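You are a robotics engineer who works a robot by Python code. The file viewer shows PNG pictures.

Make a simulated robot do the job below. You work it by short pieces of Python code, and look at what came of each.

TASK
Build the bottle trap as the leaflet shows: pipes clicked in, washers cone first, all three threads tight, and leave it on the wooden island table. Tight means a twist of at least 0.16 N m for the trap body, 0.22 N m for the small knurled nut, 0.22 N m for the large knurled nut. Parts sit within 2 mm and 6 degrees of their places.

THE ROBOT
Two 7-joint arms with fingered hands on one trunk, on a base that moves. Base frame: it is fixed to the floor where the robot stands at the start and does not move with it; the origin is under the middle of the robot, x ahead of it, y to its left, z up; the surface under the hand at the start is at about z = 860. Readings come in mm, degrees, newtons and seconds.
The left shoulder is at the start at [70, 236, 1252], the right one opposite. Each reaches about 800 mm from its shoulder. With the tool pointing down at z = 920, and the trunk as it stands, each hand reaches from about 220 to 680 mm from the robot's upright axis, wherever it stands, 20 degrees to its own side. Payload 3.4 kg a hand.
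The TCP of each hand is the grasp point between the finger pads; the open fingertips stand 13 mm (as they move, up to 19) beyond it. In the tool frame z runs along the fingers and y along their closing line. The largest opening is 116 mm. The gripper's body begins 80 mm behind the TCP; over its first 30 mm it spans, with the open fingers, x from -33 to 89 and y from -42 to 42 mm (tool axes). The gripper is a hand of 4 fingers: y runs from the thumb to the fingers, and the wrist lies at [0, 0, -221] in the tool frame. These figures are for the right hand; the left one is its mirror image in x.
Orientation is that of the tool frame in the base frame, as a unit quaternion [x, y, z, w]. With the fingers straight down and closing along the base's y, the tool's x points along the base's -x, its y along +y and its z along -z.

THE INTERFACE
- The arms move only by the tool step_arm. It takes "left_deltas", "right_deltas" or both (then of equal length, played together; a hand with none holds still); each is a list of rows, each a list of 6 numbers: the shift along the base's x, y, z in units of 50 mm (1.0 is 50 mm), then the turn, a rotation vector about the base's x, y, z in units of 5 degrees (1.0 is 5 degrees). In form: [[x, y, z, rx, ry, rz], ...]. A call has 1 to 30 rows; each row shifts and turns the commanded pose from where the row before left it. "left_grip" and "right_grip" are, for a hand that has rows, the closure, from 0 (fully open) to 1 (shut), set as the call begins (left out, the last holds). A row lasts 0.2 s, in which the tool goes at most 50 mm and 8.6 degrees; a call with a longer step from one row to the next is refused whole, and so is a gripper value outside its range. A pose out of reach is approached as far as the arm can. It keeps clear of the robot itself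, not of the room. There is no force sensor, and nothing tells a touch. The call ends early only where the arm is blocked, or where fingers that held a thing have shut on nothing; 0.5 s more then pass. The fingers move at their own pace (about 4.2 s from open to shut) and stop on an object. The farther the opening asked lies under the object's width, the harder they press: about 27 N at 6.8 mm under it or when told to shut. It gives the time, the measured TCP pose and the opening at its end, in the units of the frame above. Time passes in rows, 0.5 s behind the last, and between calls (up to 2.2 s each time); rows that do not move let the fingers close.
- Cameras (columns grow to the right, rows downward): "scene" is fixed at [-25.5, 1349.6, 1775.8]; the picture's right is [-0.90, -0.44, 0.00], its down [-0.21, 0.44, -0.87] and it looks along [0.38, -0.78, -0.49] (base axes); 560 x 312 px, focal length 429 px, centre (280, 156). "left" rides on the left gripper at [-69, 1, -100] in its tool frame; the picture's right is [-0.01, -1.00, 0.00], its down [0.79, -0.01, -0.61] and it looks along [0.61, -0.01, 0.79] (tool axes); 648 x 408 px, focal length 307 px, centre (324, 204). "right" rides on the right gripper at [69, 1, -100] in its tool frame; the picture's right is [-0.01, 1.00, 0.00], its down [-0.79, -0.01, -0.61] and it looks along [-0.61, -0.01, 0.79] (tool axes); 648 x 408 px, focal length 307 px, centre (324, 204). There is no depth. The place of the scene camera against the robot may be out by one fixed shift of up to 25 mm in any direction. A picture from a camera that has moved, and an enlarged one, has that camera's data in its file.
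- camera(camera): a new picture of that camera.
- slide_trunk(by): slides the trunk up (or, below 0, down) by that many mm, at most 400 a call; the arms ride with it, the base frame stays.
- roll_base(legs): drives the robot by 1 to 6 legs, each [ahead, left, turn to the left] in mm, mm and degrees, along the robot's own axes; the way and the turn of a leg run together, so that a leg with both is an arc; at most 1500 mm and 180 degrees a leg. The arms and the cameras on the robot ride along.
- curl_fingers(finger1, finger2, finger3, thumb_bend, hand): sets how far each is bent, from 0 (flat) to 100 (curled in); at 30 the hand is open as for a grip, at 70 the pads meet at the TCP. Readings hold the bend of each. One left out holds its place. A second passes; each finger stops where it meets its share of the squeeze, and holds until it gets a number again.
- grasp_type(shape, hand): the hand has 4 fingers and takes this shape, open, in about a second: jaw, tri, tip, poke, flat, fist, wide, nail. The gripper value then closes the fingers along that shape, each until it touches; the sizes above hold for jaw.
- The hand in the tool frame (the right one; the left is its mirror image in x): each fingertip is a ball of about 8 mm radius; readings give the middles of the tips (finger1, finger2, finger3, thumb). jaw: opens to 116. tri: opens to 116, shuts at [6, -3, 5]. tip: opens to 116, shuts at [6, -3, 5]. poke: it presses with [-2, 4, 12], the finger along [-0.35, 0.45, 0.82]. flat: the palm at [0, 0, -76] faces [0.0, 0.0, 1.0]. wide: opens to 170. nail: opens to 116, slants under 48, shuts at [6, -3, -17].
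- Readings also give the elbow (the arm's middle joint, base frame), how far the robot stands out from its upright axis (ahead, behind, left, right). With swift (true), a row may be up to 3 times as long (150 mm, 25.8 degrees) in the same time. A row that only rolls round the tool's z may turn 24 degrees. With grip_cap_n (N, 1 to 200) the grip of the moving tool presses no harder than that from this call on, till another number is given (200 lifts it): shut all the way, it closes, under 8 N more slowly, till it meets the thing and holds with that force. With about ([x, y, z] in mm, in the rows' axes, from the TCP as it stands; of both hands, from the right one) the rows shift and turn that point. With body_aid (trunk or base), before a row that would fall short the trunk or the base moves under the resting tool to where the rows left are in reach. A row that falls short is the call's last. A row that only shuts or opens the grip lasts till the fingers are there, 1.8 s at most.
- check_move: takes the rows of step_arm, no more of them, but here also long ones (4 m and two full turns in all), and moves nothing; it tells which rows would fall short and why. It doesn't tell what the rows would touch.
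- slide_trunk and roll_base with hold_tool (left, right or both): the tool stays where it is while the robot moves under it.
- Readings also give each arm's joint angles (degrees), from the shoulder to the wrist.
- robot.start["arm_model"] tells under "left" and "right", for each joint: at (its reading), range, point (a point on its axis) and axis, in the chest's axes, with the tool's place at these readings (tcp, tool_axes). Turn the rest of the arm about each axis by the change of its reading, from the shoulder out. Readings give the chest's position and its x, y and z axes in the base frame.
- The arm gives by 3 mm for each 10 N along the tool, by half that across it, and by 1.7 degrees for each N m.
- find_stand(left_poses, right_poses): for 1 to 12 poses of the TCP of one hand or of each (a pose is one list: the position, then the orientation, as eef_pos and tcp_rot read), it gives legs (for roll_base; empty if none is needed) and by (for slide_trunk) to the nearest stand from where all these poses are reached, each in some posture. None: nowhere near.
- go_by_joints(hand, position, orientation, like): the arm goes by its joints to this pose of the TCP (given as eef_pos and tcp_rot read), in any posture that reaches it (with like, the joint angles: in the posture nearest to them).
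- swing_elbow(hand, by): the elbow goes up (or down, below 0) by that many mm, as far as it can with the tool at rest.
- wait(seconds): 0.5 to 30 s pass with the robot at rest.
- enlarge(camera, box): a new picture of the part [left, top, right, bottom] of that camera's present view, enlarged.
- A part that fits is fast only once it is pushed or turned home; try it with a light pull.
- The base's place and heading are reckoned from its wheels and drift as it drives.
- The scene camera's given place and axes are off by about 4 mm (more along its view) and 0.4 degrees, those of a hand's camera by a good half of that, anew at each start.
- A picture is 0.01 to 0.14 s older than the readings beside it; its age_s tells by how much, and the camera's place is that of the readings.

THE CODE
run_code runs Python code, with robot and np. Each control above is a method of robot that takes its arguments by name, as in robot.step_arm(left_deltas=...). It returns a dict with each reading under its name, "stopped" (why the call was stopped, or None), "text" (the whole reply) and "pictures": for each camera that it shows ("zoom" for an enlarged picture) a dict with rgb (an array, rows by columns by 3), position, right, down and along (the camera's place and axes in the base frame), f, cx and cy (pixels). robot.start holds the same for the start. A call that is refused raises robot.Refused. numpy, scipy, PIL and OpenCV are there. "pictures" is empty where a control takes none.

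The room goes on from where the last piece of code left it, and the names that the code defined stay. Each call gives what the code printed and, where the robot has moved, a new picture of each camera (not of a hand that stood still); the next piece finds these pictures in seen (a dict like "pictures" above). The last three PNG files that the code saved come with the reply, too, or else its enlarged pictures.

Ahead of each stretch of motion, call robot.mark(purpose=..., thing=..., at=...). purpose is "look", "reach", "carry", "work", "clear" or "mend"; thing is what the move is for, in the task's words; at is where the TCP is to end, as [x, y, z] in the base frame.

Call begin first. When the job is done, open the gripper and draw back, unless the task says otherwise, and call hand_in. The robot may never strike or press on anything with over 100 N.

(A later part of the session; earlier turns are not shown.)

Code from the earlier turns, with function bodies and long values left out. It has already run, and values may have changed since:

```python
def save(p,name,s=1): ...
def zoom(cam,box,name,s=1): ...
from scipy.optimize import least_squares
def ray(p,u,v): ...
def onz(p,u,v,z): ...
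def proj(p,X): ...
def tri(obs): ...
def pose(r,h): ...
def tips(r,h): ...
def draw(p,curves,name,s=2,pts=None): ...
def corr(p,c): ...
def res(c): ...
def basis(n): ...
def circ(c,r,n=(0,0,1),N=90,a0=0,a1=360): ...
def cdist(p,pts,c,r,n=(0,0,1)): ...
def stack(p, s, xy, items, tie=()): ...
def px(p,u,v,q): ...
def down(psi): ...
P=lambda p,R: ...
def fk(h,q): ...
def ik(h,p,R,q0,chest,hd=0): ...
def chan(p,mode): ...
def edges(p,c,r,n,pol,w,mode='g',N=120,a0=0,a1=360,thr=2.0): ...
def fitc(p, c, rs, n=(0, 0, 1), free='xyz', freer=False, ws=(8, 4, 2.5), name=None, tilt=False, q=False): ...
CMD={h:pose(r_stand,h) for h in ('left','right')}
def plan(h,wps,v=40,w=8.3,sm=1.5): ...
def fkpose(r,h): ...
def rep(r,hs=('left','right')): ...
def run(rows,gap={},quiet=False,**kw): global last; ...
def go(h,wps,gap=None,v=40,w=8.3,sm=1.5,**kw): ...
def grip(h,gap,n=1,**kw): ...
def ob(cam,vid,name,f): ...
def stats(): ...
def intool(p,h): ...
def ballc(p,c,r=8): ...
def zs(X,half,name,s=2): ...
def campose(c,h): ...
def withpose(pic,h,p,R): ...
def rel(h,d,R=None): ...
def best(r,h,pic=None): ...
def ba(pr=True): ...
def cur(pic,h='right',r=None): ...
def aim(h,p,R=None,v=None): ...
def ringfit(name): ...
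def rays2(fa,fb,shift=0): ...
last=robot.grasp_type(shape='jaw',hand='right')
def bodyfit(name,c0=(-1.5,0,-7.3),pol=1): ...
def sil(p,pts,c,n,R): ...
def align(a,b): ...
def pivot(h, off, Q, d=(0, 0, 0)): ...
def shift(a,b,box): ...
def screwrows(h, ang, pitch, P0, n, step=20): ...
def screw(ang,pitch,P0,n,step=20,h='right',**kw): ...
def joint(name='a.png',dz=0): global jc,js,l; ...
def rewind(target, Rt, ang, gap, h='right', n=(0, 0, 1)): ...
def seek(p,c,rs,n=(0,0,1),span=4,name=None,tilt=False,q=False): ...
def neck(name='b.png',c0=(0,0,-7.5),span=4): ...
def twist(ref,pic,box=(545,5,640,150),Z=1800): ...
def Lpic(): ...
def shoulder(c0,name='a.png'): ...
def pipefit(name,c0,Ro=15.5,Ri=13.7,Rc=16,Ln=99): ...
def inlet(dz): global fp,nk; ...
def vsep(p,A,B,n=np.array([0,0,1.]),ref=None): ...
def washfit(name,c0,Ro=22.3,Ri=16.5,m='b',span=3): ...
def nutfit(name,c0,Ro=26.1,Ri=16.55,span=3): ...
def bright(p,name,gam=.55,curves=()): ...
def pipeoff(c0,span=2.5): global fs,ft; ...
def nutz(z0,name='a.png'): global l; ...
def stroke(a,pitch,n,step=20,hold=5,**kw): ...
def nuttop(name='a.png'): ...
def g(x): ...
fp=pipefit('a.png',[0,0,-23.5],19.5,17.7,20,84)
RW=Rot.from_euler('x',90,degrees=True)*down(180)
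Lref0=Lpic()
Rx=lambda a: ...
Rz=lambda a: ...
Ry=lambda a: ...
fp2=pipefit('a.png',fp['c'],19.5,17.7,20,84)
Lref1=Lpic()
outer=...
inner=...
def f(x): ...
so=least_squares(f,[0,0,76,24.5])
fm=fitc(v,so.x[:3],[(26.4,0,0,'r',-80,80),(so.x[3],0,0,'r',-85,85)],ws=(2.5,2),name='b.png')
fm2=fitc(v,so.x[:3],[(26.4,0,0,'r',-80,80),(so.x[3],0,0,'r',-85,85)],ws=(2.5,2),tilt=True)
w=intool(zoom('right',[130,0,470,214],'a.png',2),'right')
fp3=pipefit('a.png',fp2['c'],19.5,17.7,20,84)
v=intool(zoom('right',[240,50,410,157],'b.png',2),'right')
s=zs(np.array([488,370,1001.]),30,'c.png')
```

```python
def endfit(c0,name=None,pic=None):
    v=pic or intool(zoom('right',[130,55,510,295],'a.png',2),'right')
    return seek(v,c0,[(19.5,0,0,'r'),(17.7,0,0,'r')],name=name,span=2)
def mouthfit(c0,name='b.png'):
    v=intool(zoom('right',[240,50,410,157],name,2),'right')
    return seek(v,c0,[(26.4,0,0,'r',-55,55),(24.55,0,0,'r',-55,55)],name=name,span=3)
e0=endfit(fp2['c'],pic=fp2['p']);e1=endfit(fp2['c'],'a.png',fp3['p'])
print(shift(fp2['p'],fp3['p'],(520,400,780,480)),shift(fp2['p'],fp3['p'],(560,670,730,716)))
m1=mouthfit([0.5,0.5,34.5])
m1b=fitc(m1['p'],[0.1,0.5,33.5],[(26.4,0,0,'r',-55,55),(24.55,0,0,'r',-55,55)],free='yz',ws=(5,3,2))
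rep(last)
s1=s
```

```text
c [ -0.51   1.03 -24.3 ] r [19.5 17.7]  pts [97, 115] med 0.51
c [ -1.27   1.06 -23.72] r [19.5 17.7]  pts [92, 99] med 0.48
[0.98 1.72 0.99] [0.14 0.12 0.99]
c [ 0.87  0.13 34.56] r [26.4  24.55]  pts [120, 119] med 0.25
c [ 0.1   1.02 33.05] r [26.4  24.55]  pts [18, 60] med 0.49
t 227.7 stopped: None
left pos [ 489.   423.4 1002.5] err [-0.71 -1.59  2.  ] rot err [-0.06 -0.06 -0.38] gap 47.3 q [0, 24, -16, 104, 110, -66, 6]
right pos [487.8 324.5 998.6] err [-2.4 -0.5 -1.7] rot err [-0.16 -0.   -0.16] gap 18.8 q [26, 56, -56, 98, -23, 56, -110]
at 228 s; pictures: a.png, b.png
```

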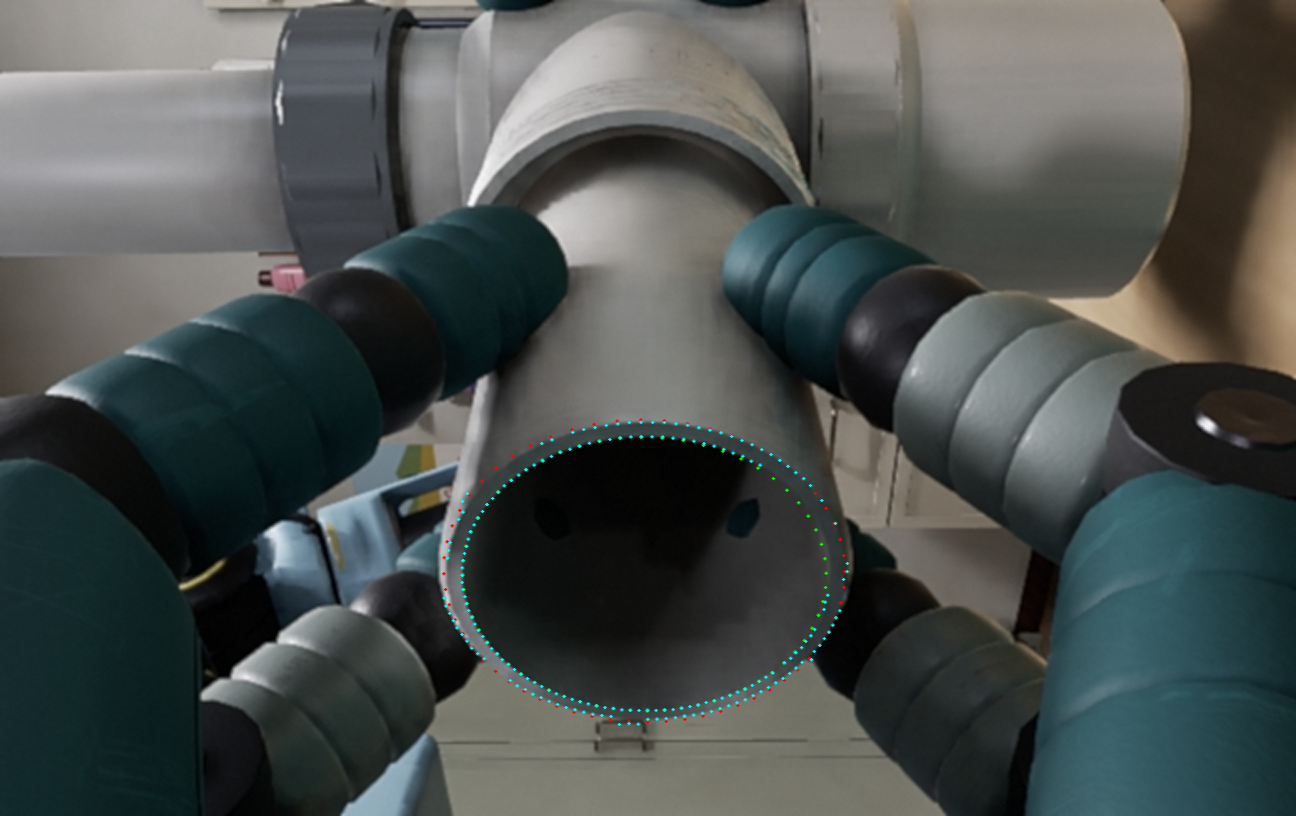

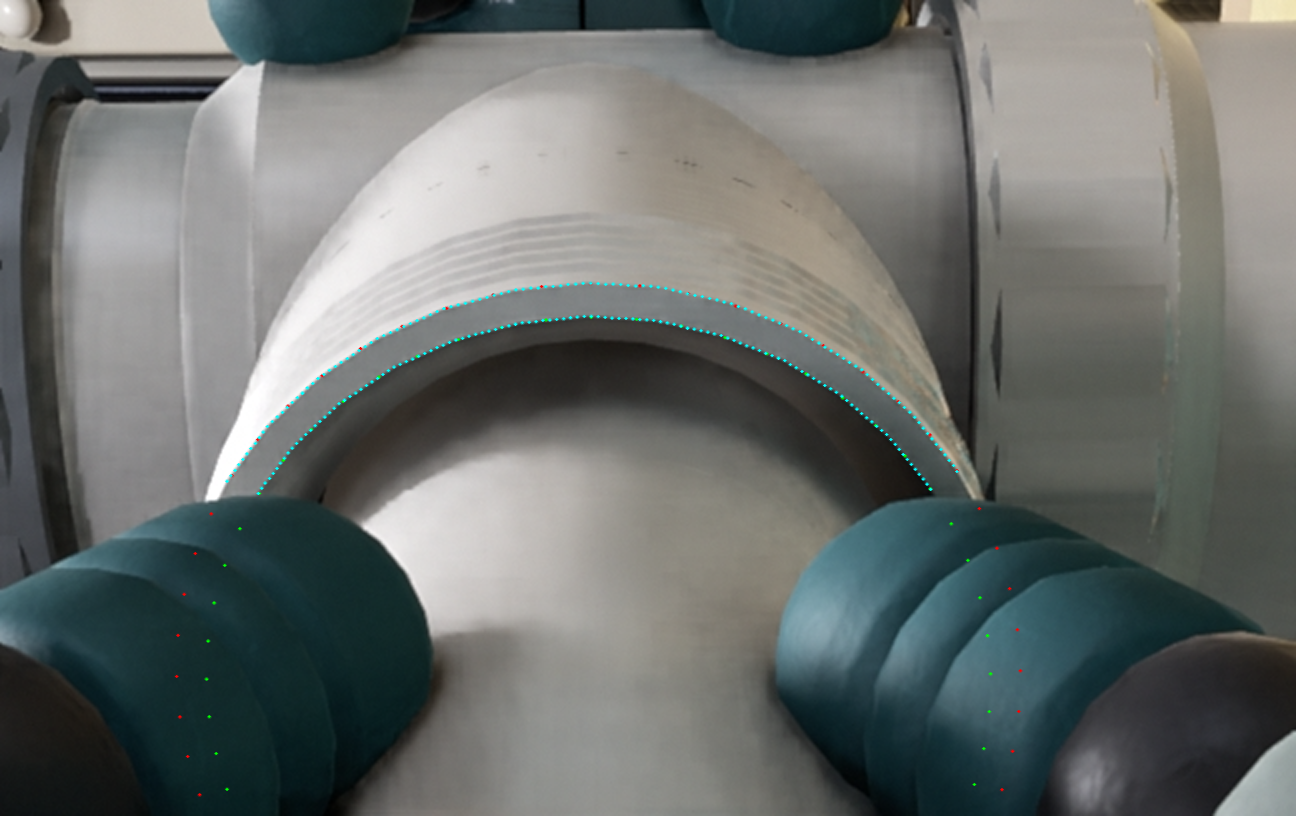

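```python
robot.mark(purpose='work',thing='outlet pipe',at=[489,331,1000])
r=run({'right':plan('right',[rel('right',[0.9,2,0.1])+(2,),rel('right',[0.9,12,0.1])+(2,)])},{'right':0},grip_cap_n=22)
rep(r,('left',))
e2=endfit(fp2['c'],'a.png');print(shift(fp2['p'],e2['p'],(520,400,780,480)),shift(fp2['p'],e2['p'],(560,670,730,716)))
m2=mouthfit([0.2,0.3,32.5])
s2=zs(np.array([488,370,1001.]),30,'c.png')
def sdy(a,b,box):
    d=shift(a,b,box);X=np.array([488,370,1001.]);j=proj(a,X+[0,1,0])-proj(a,X);return np.round([d[:2]@j/(j@j),*d],2)
print('trap',sdy(s1,s2,(395,5,530,80)),'left cam',sdy(s1,s2,(215,345,320,430)),'right',sdy(s1,s2,(845,65,940,155)))
```

```text
t 229.6 stopped: None
right pos [488.8 332.  999.7] err [-2.3 -5.  -0.7] rot err [-0.16  0.08 -0.08] gap 19.0 q [27, 55, -56, 98, -24, 55, -110]
t 229.6 stopped: None
left pos [ 489.   427.4 1002.7] err [-0.71  2.41  2.2 ] rot err [ 0.   -0.   -0.09] gap 47.4 q [-1, 24, -16, 104, 111, -66, 6]
c [ -0.97   1.22 -24.97] r [19.5 17.7]  pts [99, 93] med 0.47
[1.88 3.86 0.99] [1.54 4.02 0.98]
c [ 0.04  0.57 31.29] r [26.4  24.55]  pts [117, 110] med 0.25
trap [ 5.08 -4.2   4.04  0.98] left cam [ 4.97 -3.85  4.19  0.99] right [ 7.12 -6.71  4.93  0.88]
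at 230 s; pictures: scene, right, left, a.png, b.png, c.png
```

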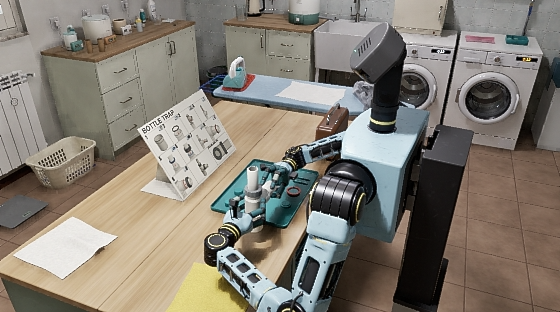

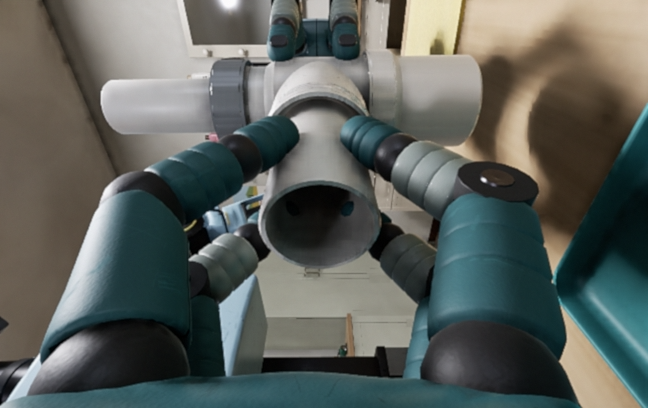

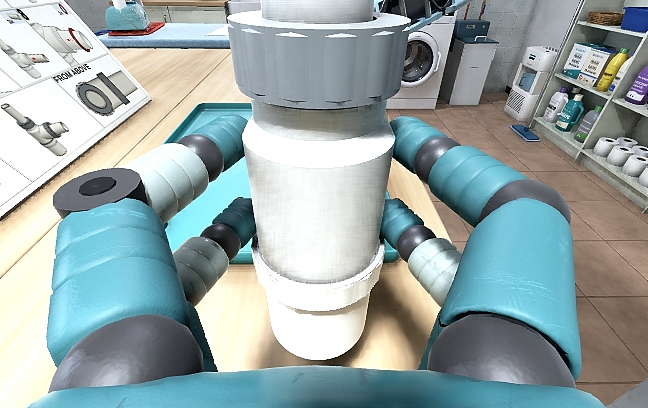

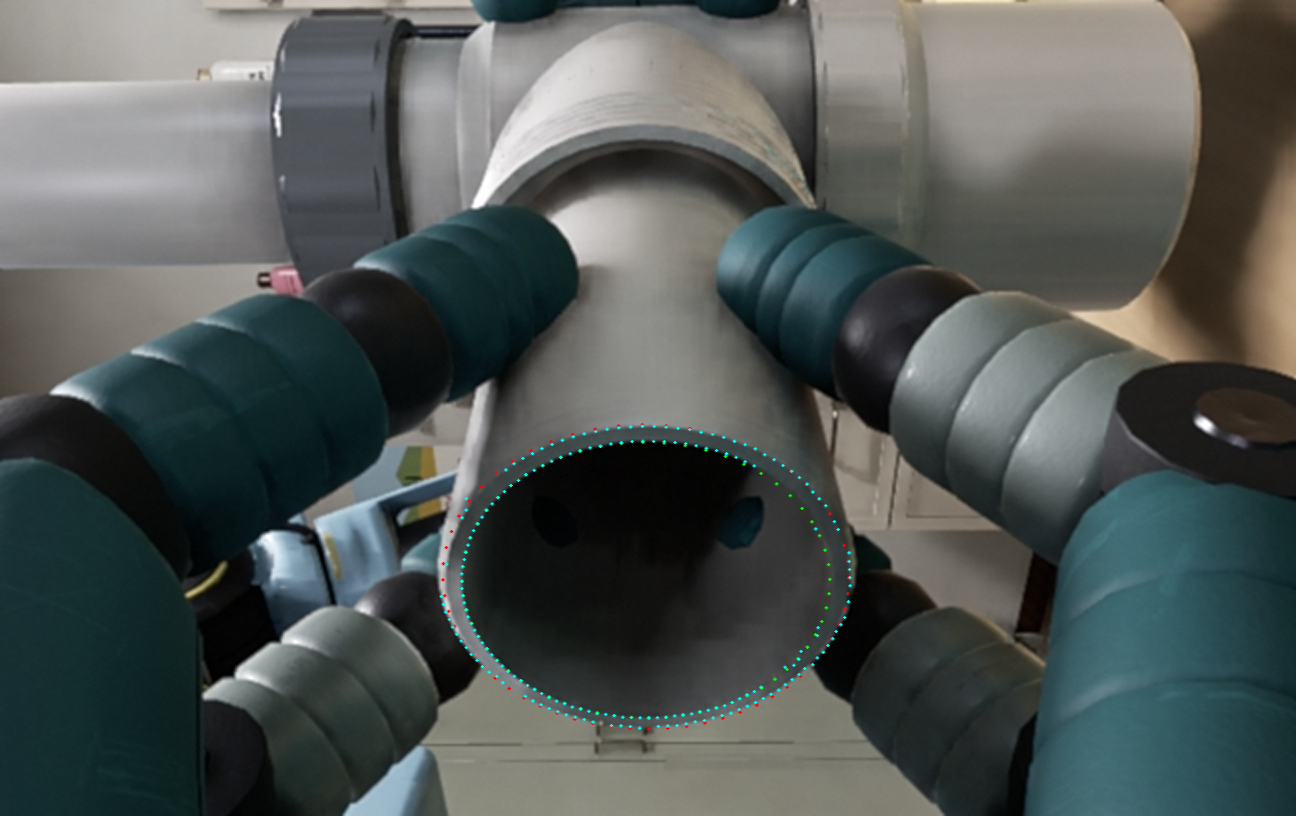

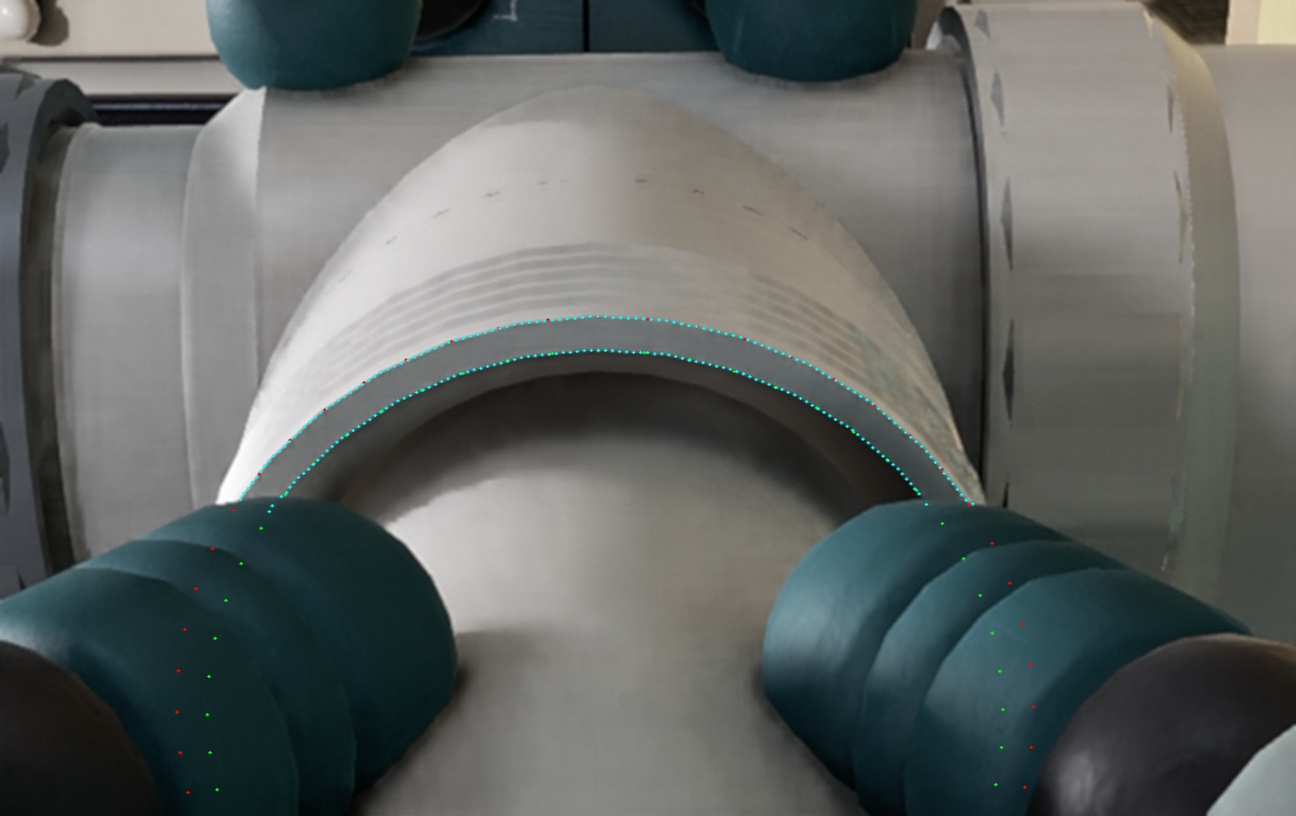

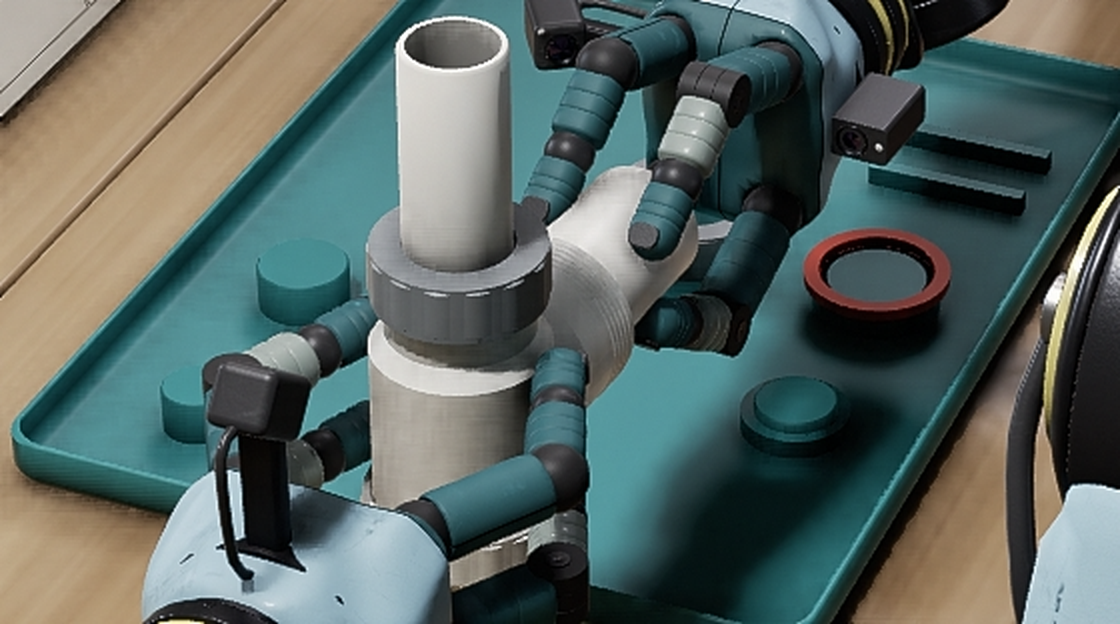

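```python
p=fm['p'];c=fm2['c'];n=fm2['n']
q=dict(p);q['rgb']=(255*np.clip(p['rgb']/110.,0,1)**.5).astype(np.uint8)
draw(q,[circ(c+28*n,20.3,n,60),circ(c+28*n,17.5,n,60),circ(c+33*n,20.3,n,60)],'a.png',2)
draw(q,[],'b.png',2)
```

```text
at 230 s; pictures: a.png, b.png
```

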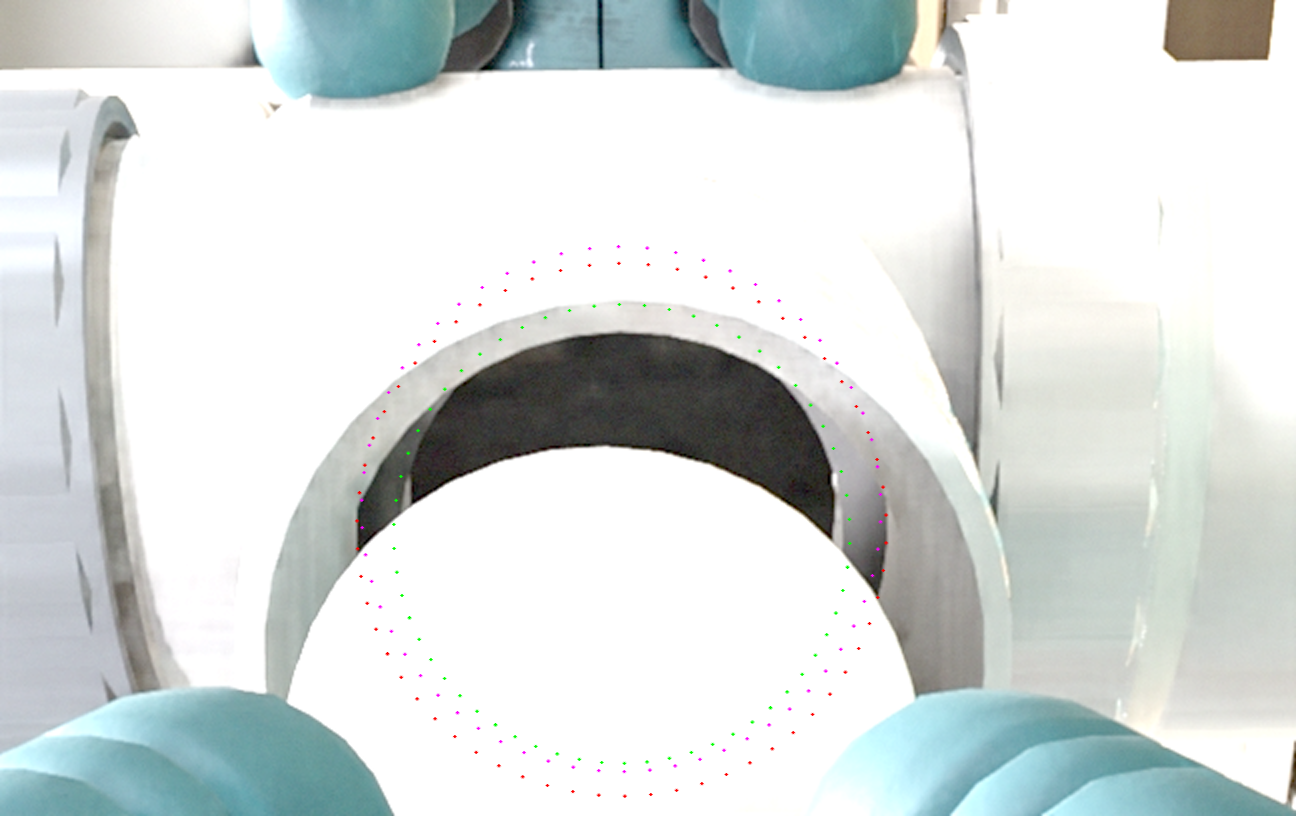

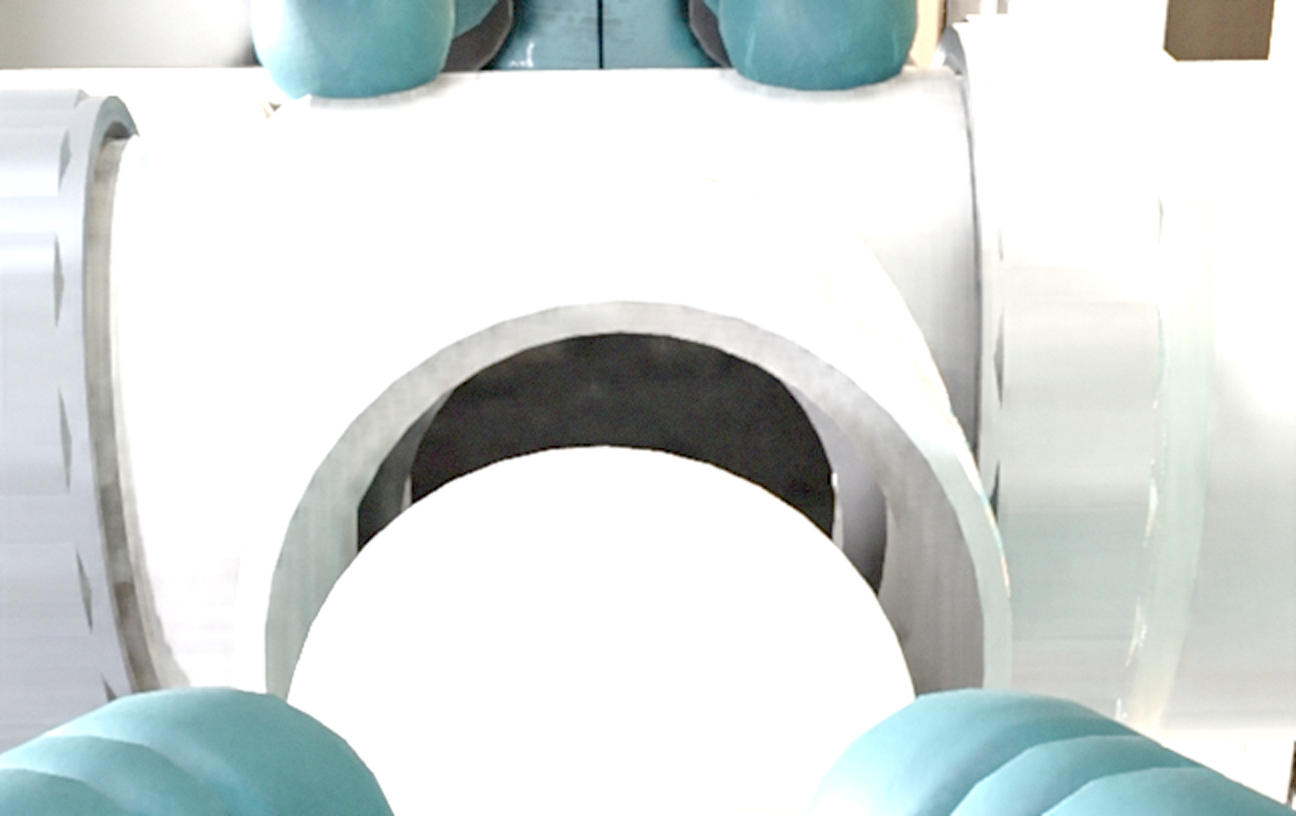

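```python
robot.mark(purpose='work',thing='outlet pipe (light pull check)',at=[489,323.5,1000])
r=go('right',[rel('right',[0,-14.3,0])+(3,)])
rep(r,('left',))
e3=endfit(fp2['c'],'a.png');print(shift(fp2['p'],e3['p'],(520,400,780,480)),shift(fp2['p'],e3['p'],(560,670,730,716)))
m3=mouthfit([0.2,0.3,32.5])
print('mouth shift',shift(m2['p'],m3['p'],(450,290,760,400)),shift(m2['p'],m1['p'],(450,290,760,400)))
s3=zs(np.array([488,370,1001.]),30,'c.png')
print('trap',sdy(s1,s3,(395,5,530,80)),'left cam',sdy(s1,s3,(215,345,320,430)),'right',sdy(s1,s3,(845,65,940,155)))
```

```text
t 231.5 stopped: None
right pos [ 488.   326.5 1000.4] err [-3.1  3.8  0. ] rot err [-0.    0.16  0.  ] gap 18.1 q [26, 56, -56, 98, -23, 56, -110]
t 231.5 stopped: None
left pos [ 487.8  422.5 1001.5] err [-1.91 -2.49  1.  ] rot err [-0.23 -0.01 -0.32] gap 47.4 q [0, 24, -17, 104, 110, -66, 6]
c [ -0.94   0.93 -24.02] r [19.5 17.7]  pts [101, 104] med 0.44
[-0.24  0.89  0.99] [-0.4   0.28  0.99]
c [ 0.17  0.63 32.14] r [26.4  24.55]  pts [118, 109] med 0.24
mouth shift [ 1.14 -3.6   1.  ] [ -4.1  -16.41   0.99]
trap [-1.52  2.66  0.04  0.97] left cam [-1.94  3.19 -0.13  0.98] right [ 0.54 -0.8   0.1   0.98]
at 232 s; pictures: scene, right, left, a.png, b.png, c.png
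```

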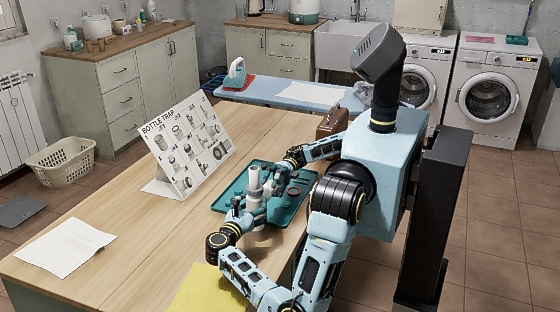

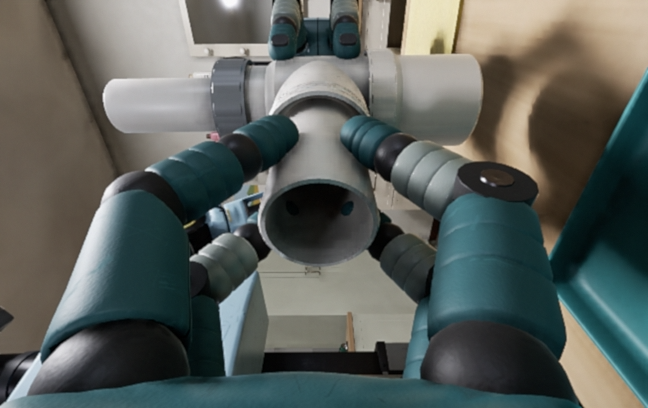

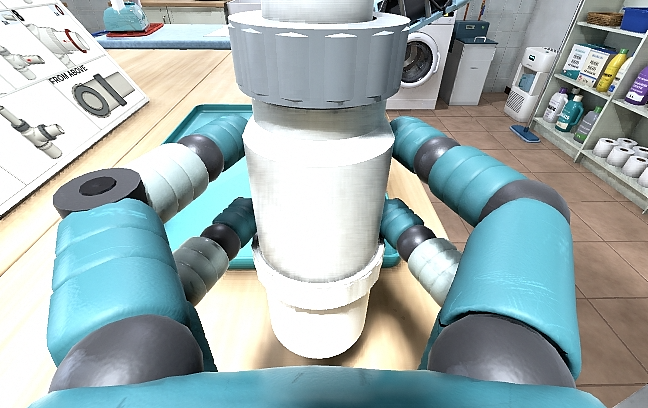

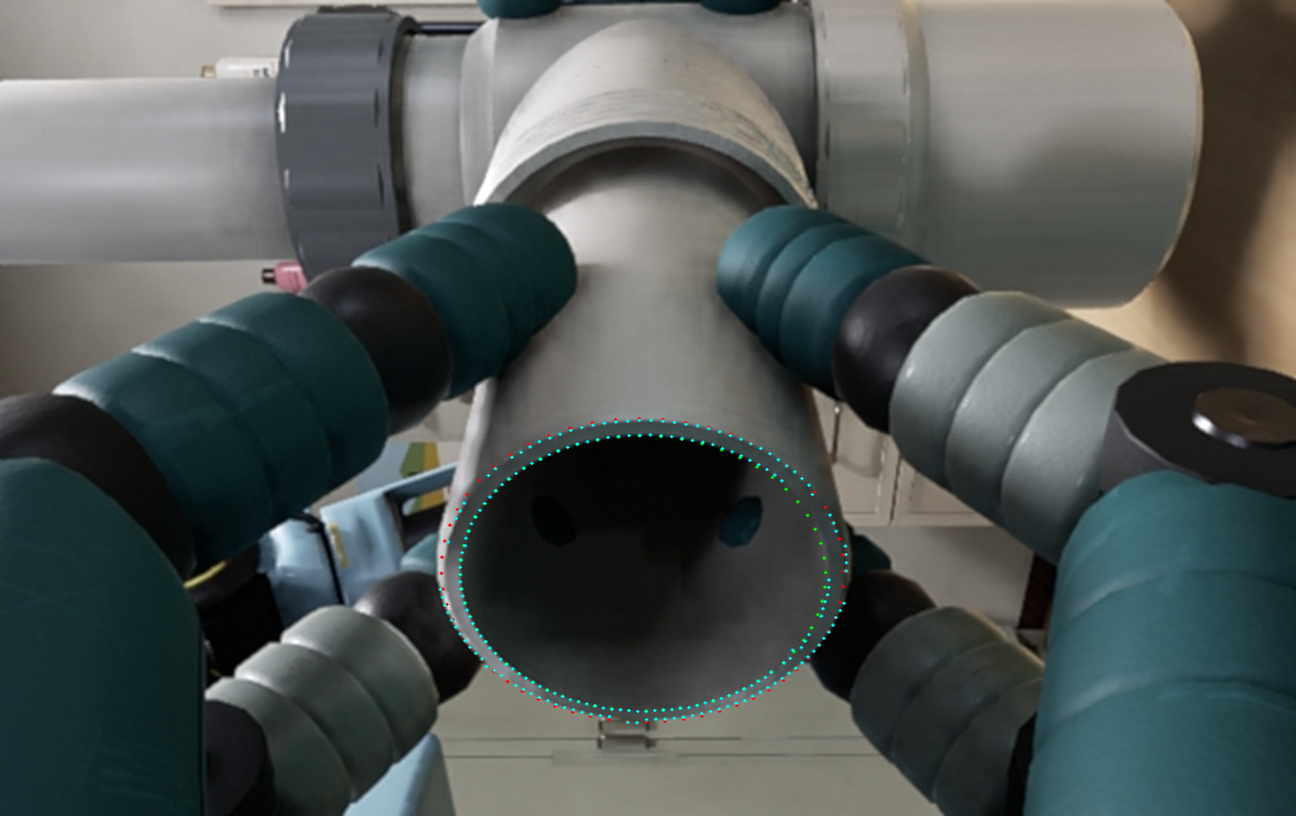

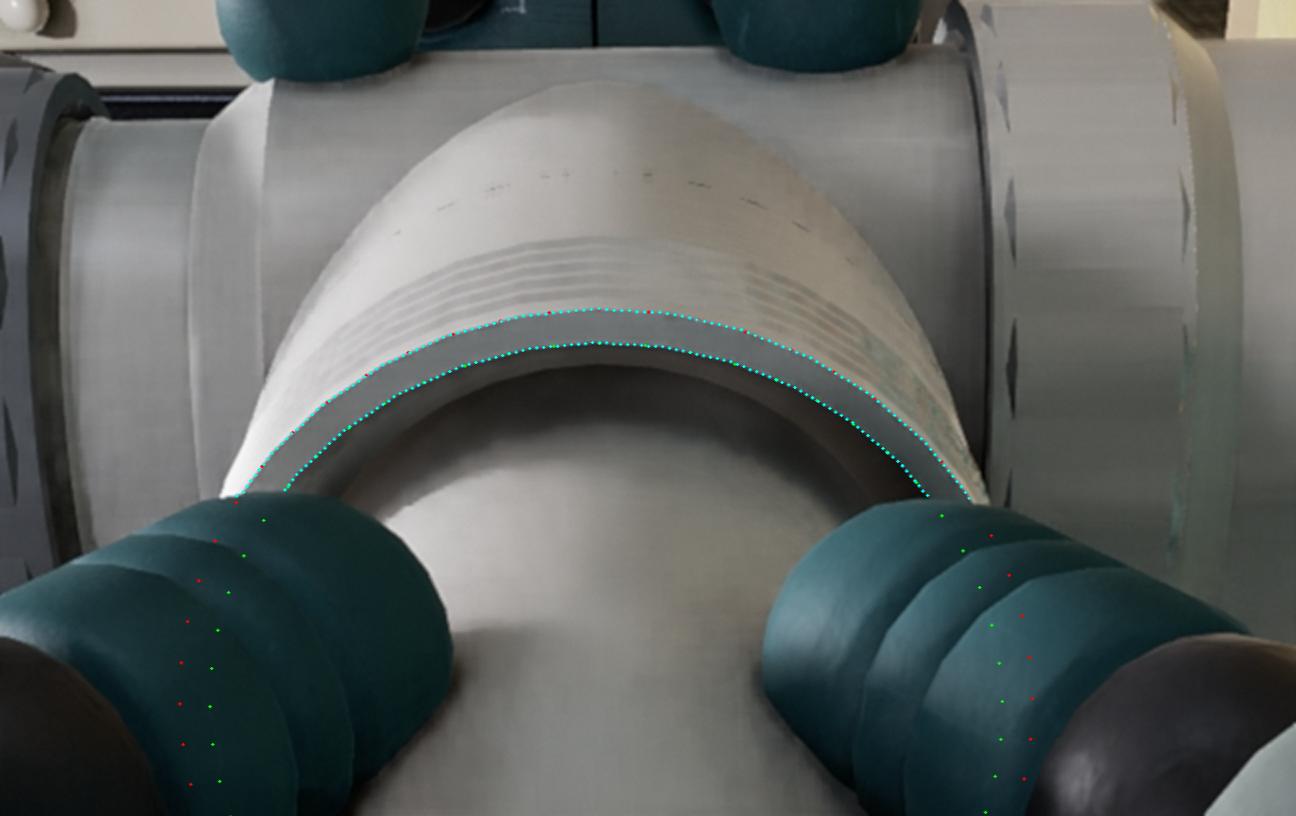

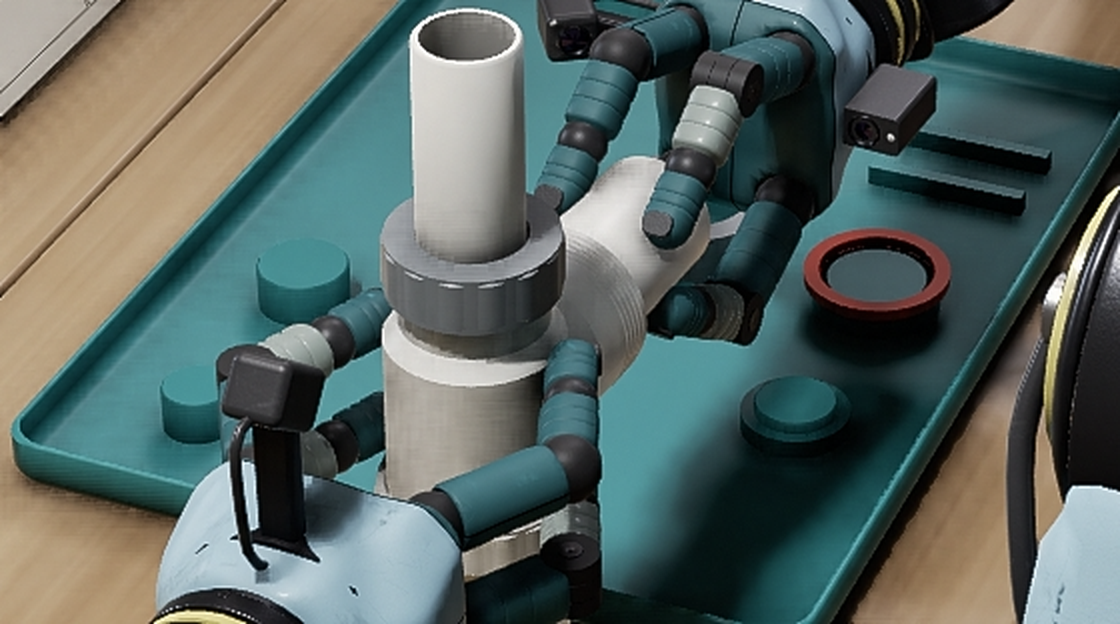

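```python
CMDpipe=CMD['right']
sw=zs(np.array([520,135,880.]),18,'c.png'); draw(sw,[circ([483.4,138.3,879.9],26.3),circ([561.3,128,883.5],30.1)],'c.png',2)
robot.mark(purpose='clear',thing='outlet pipe',at=[489,280,1000])
rows=[[0,.02,0,0,0,0]]*2+[[0.]*6]+plan('right',[([491,278,1000.4],RW,20),([488,205,985],Rx(50)*down(180)),([485.4,139,930],down(180)),([485.4,138.8,902],None,16)])
print(len(rows),robot.check_move(right_deltas=rows)['text'][:200])
run({'right':rows[:3]},{'right':56},quiet=True)
robot.mark(purpose='reach',thing='red washer',at=[483.4,138.3,902])
r=run({'right':rows[3:]})
fw=washfit('a.png',[0,0,23],26.3,20.5,'red',4)
```

```text
20 every row is in reach
right fingertips at the last pose, as now bent (base frame): [[502.0, 124.0, 897.0], [464.0, 124.0, 897.0], [464.0, 156.0, 897.0], [502.0, 155.0, 897.0]]
t 236.5 stopped: None
right pos [484.6 142.5 900.8] err [-0.8  1.7 -1.2] rot err [ 0.23  0.11 -0.23] gap 56.6 q [53, 65, -72, 116, -110, 82, -41]
c [-1.12  3.79 21.27] r [26.3 26.3 20.5] ('n', [0.008, 0.0, 1.0]) pts [120, 120, 120] med 0.25
at 236 s; pictures: scene, right, left, c.png, a.png
```

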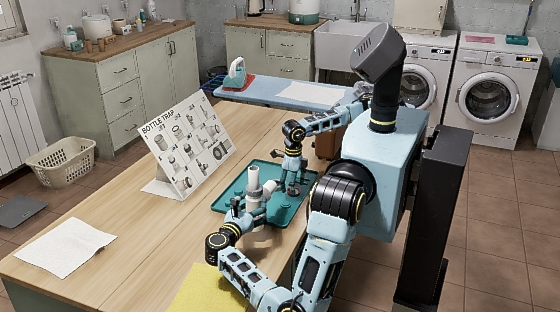

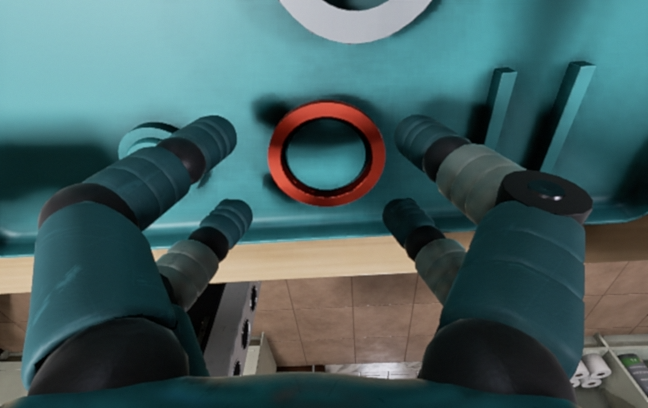

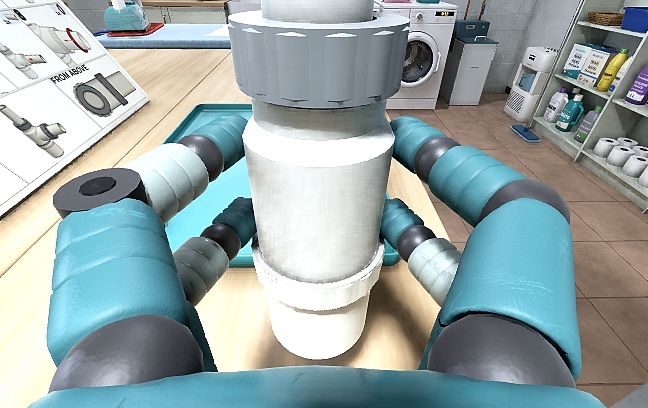

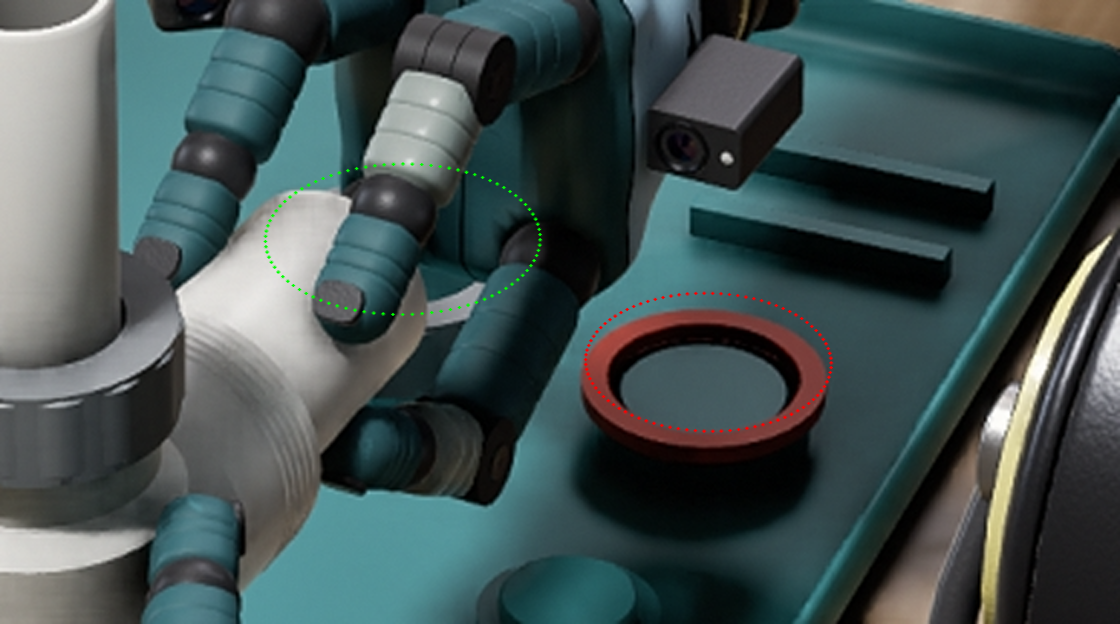

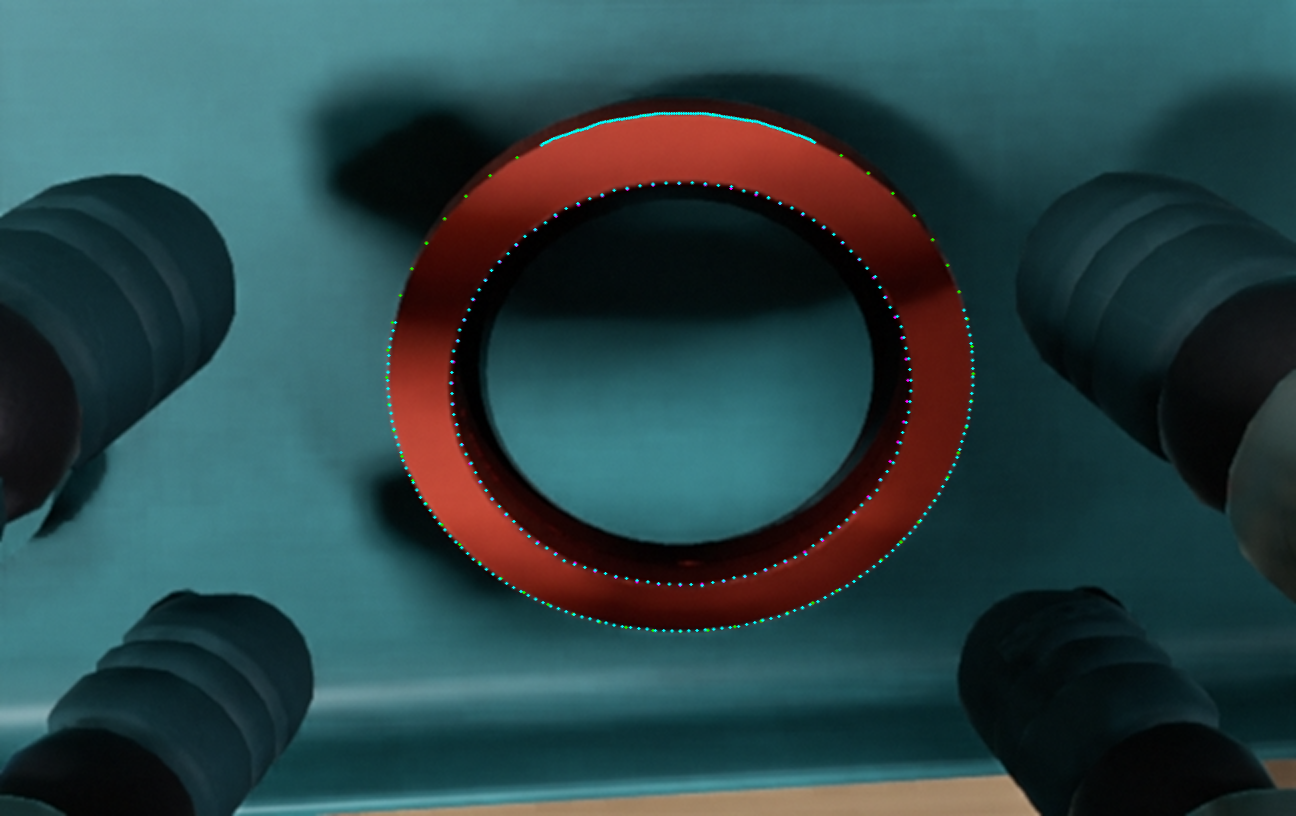

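```python
robot.mark(purpose='reach',thing='red washer',at=[483.5,138.8,879.7])
r=go('right',[rel('right',[-0.8,-3.1,-9])+(7,),rel('right',[-0.8,-3.1,-21.2])+(5,)],gap=52)
fw=washfit('a.png',[-.3,.7,0.1],26.3,20.5,'red',3);print(r['right_fingertips'])
```

```text
t 238.1 stopped: None
right pos [483.6 137.7 879.8] err [-1. -0. -1.] rot err [ 0.23  0.23 -0.23] gap 51.8 q [51, 64, -73, 114, -112, 80, -42]
c [-0.13 -0.5  -0.52] r [26.3 26.3 20.5] ('n', [0.008, 0.003, 1.0]) pts [120, 120, 118] med 0.26
[[19.3, 34.6, 5.3], [-18.6, 32.8, 4.8], [-18.9, -33.9, 4.8], [18.5, -33.5, 3.6]]
at 238 s; pictures: scene, right, a.png
```

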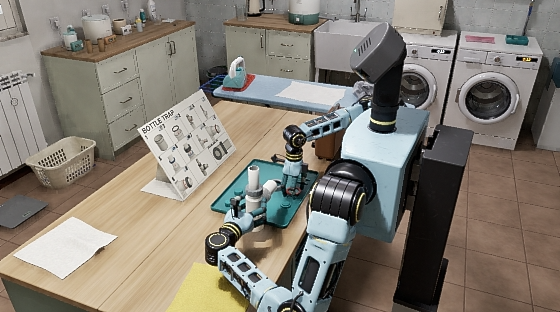

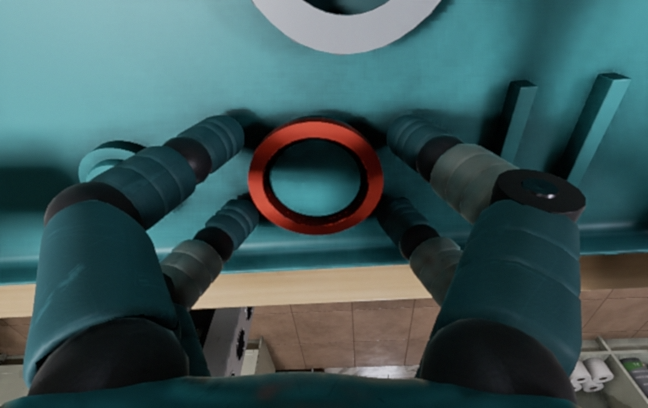

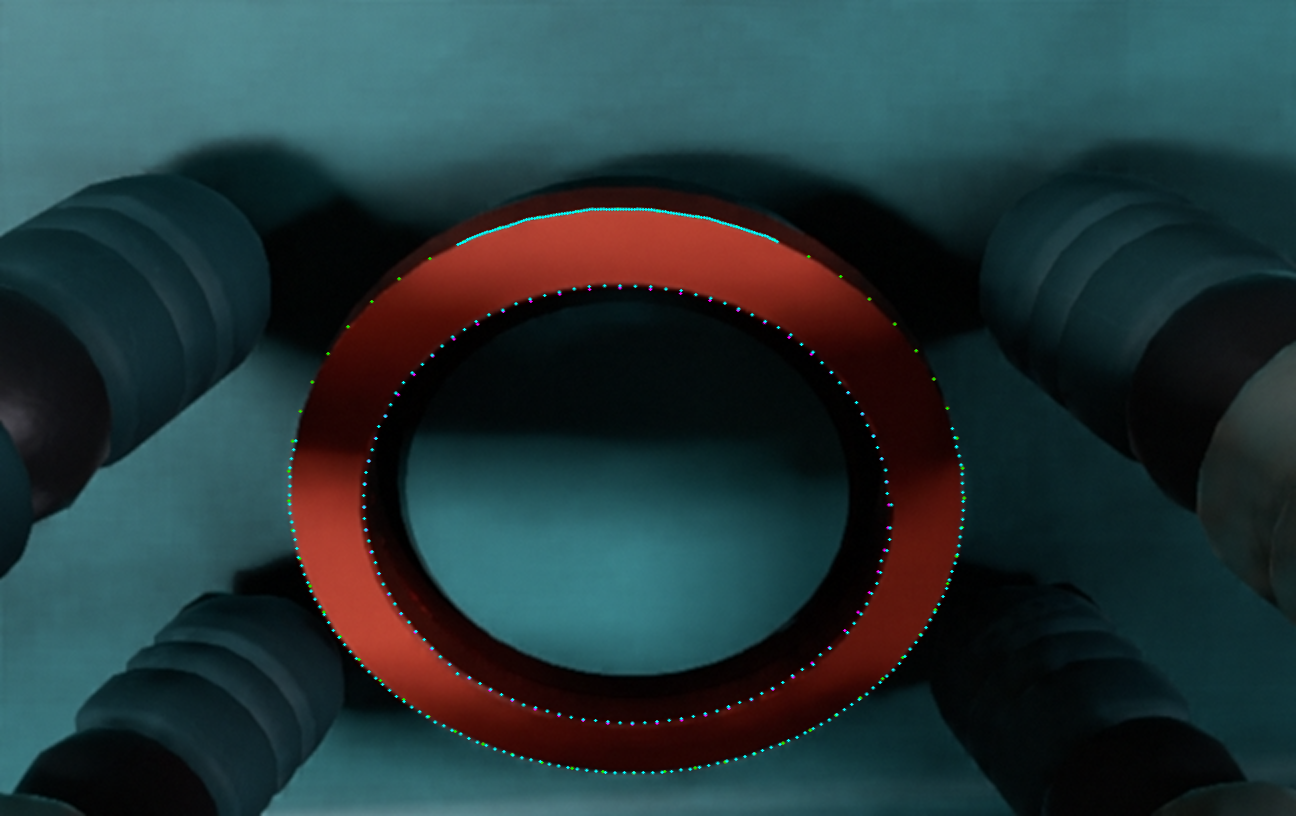

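```python
r=grip('right',0,grip_cap_n=5)
fw1=washfit('b.png',fw['c'],26.3,20.5,'red',3);print(r['right_fingertips'])
if abs(r['right_finger_gap']-40)<4 and np.linalg.norm(fw1['c']-fw['c'])<2:
    robot.mark(purpose='carry',thing='red washer',at=[489,280,1000])
    r=go('right',[rel('right',[0,0,10])+(6,),rel('right',[0,0,30])+(14,)])
    fw2=washfit('a.png',fw1['c'],26.3,20.5,'red',3)
```

```text
t 239.3 stopped: None
right pos [483.8 137.7 879.7] err [-0.8 -0.  -1.1] rot err [ 0.23  0.23 -0.23] gap 37.1 q [51, 64, -73, 114, -112, 80, -42]
c [ 0.07 -0.3  -0.83] r [26.3 26.3 20.5] ('n', [0.011, 0.004, 1.0]) pts [120, 107, 113] med 0.26
[[18.8, 26.0, 4.4], [-19.1, 26.3, 3.5], [-19.2, -25.7, 3.8], [19.4, -26.3, 3.4]]
t 240.8 stopped: None
right pos [482.6 138.3 910.4] err [-2.   0.6 -0.4] rot err [ 0.23  0.23 -0.23] gap 36.8 q [53, 66, -71, 117, -110, 83, -41]
c [ 0.28 -0.26 -1.06] r [26.3 26.3 20.5] ('n', [0.023, 0.001, 1.0]) pts [120, 100, 107] med 0.28
at 241 s; pictures: scene, right, b.png, a.png
```

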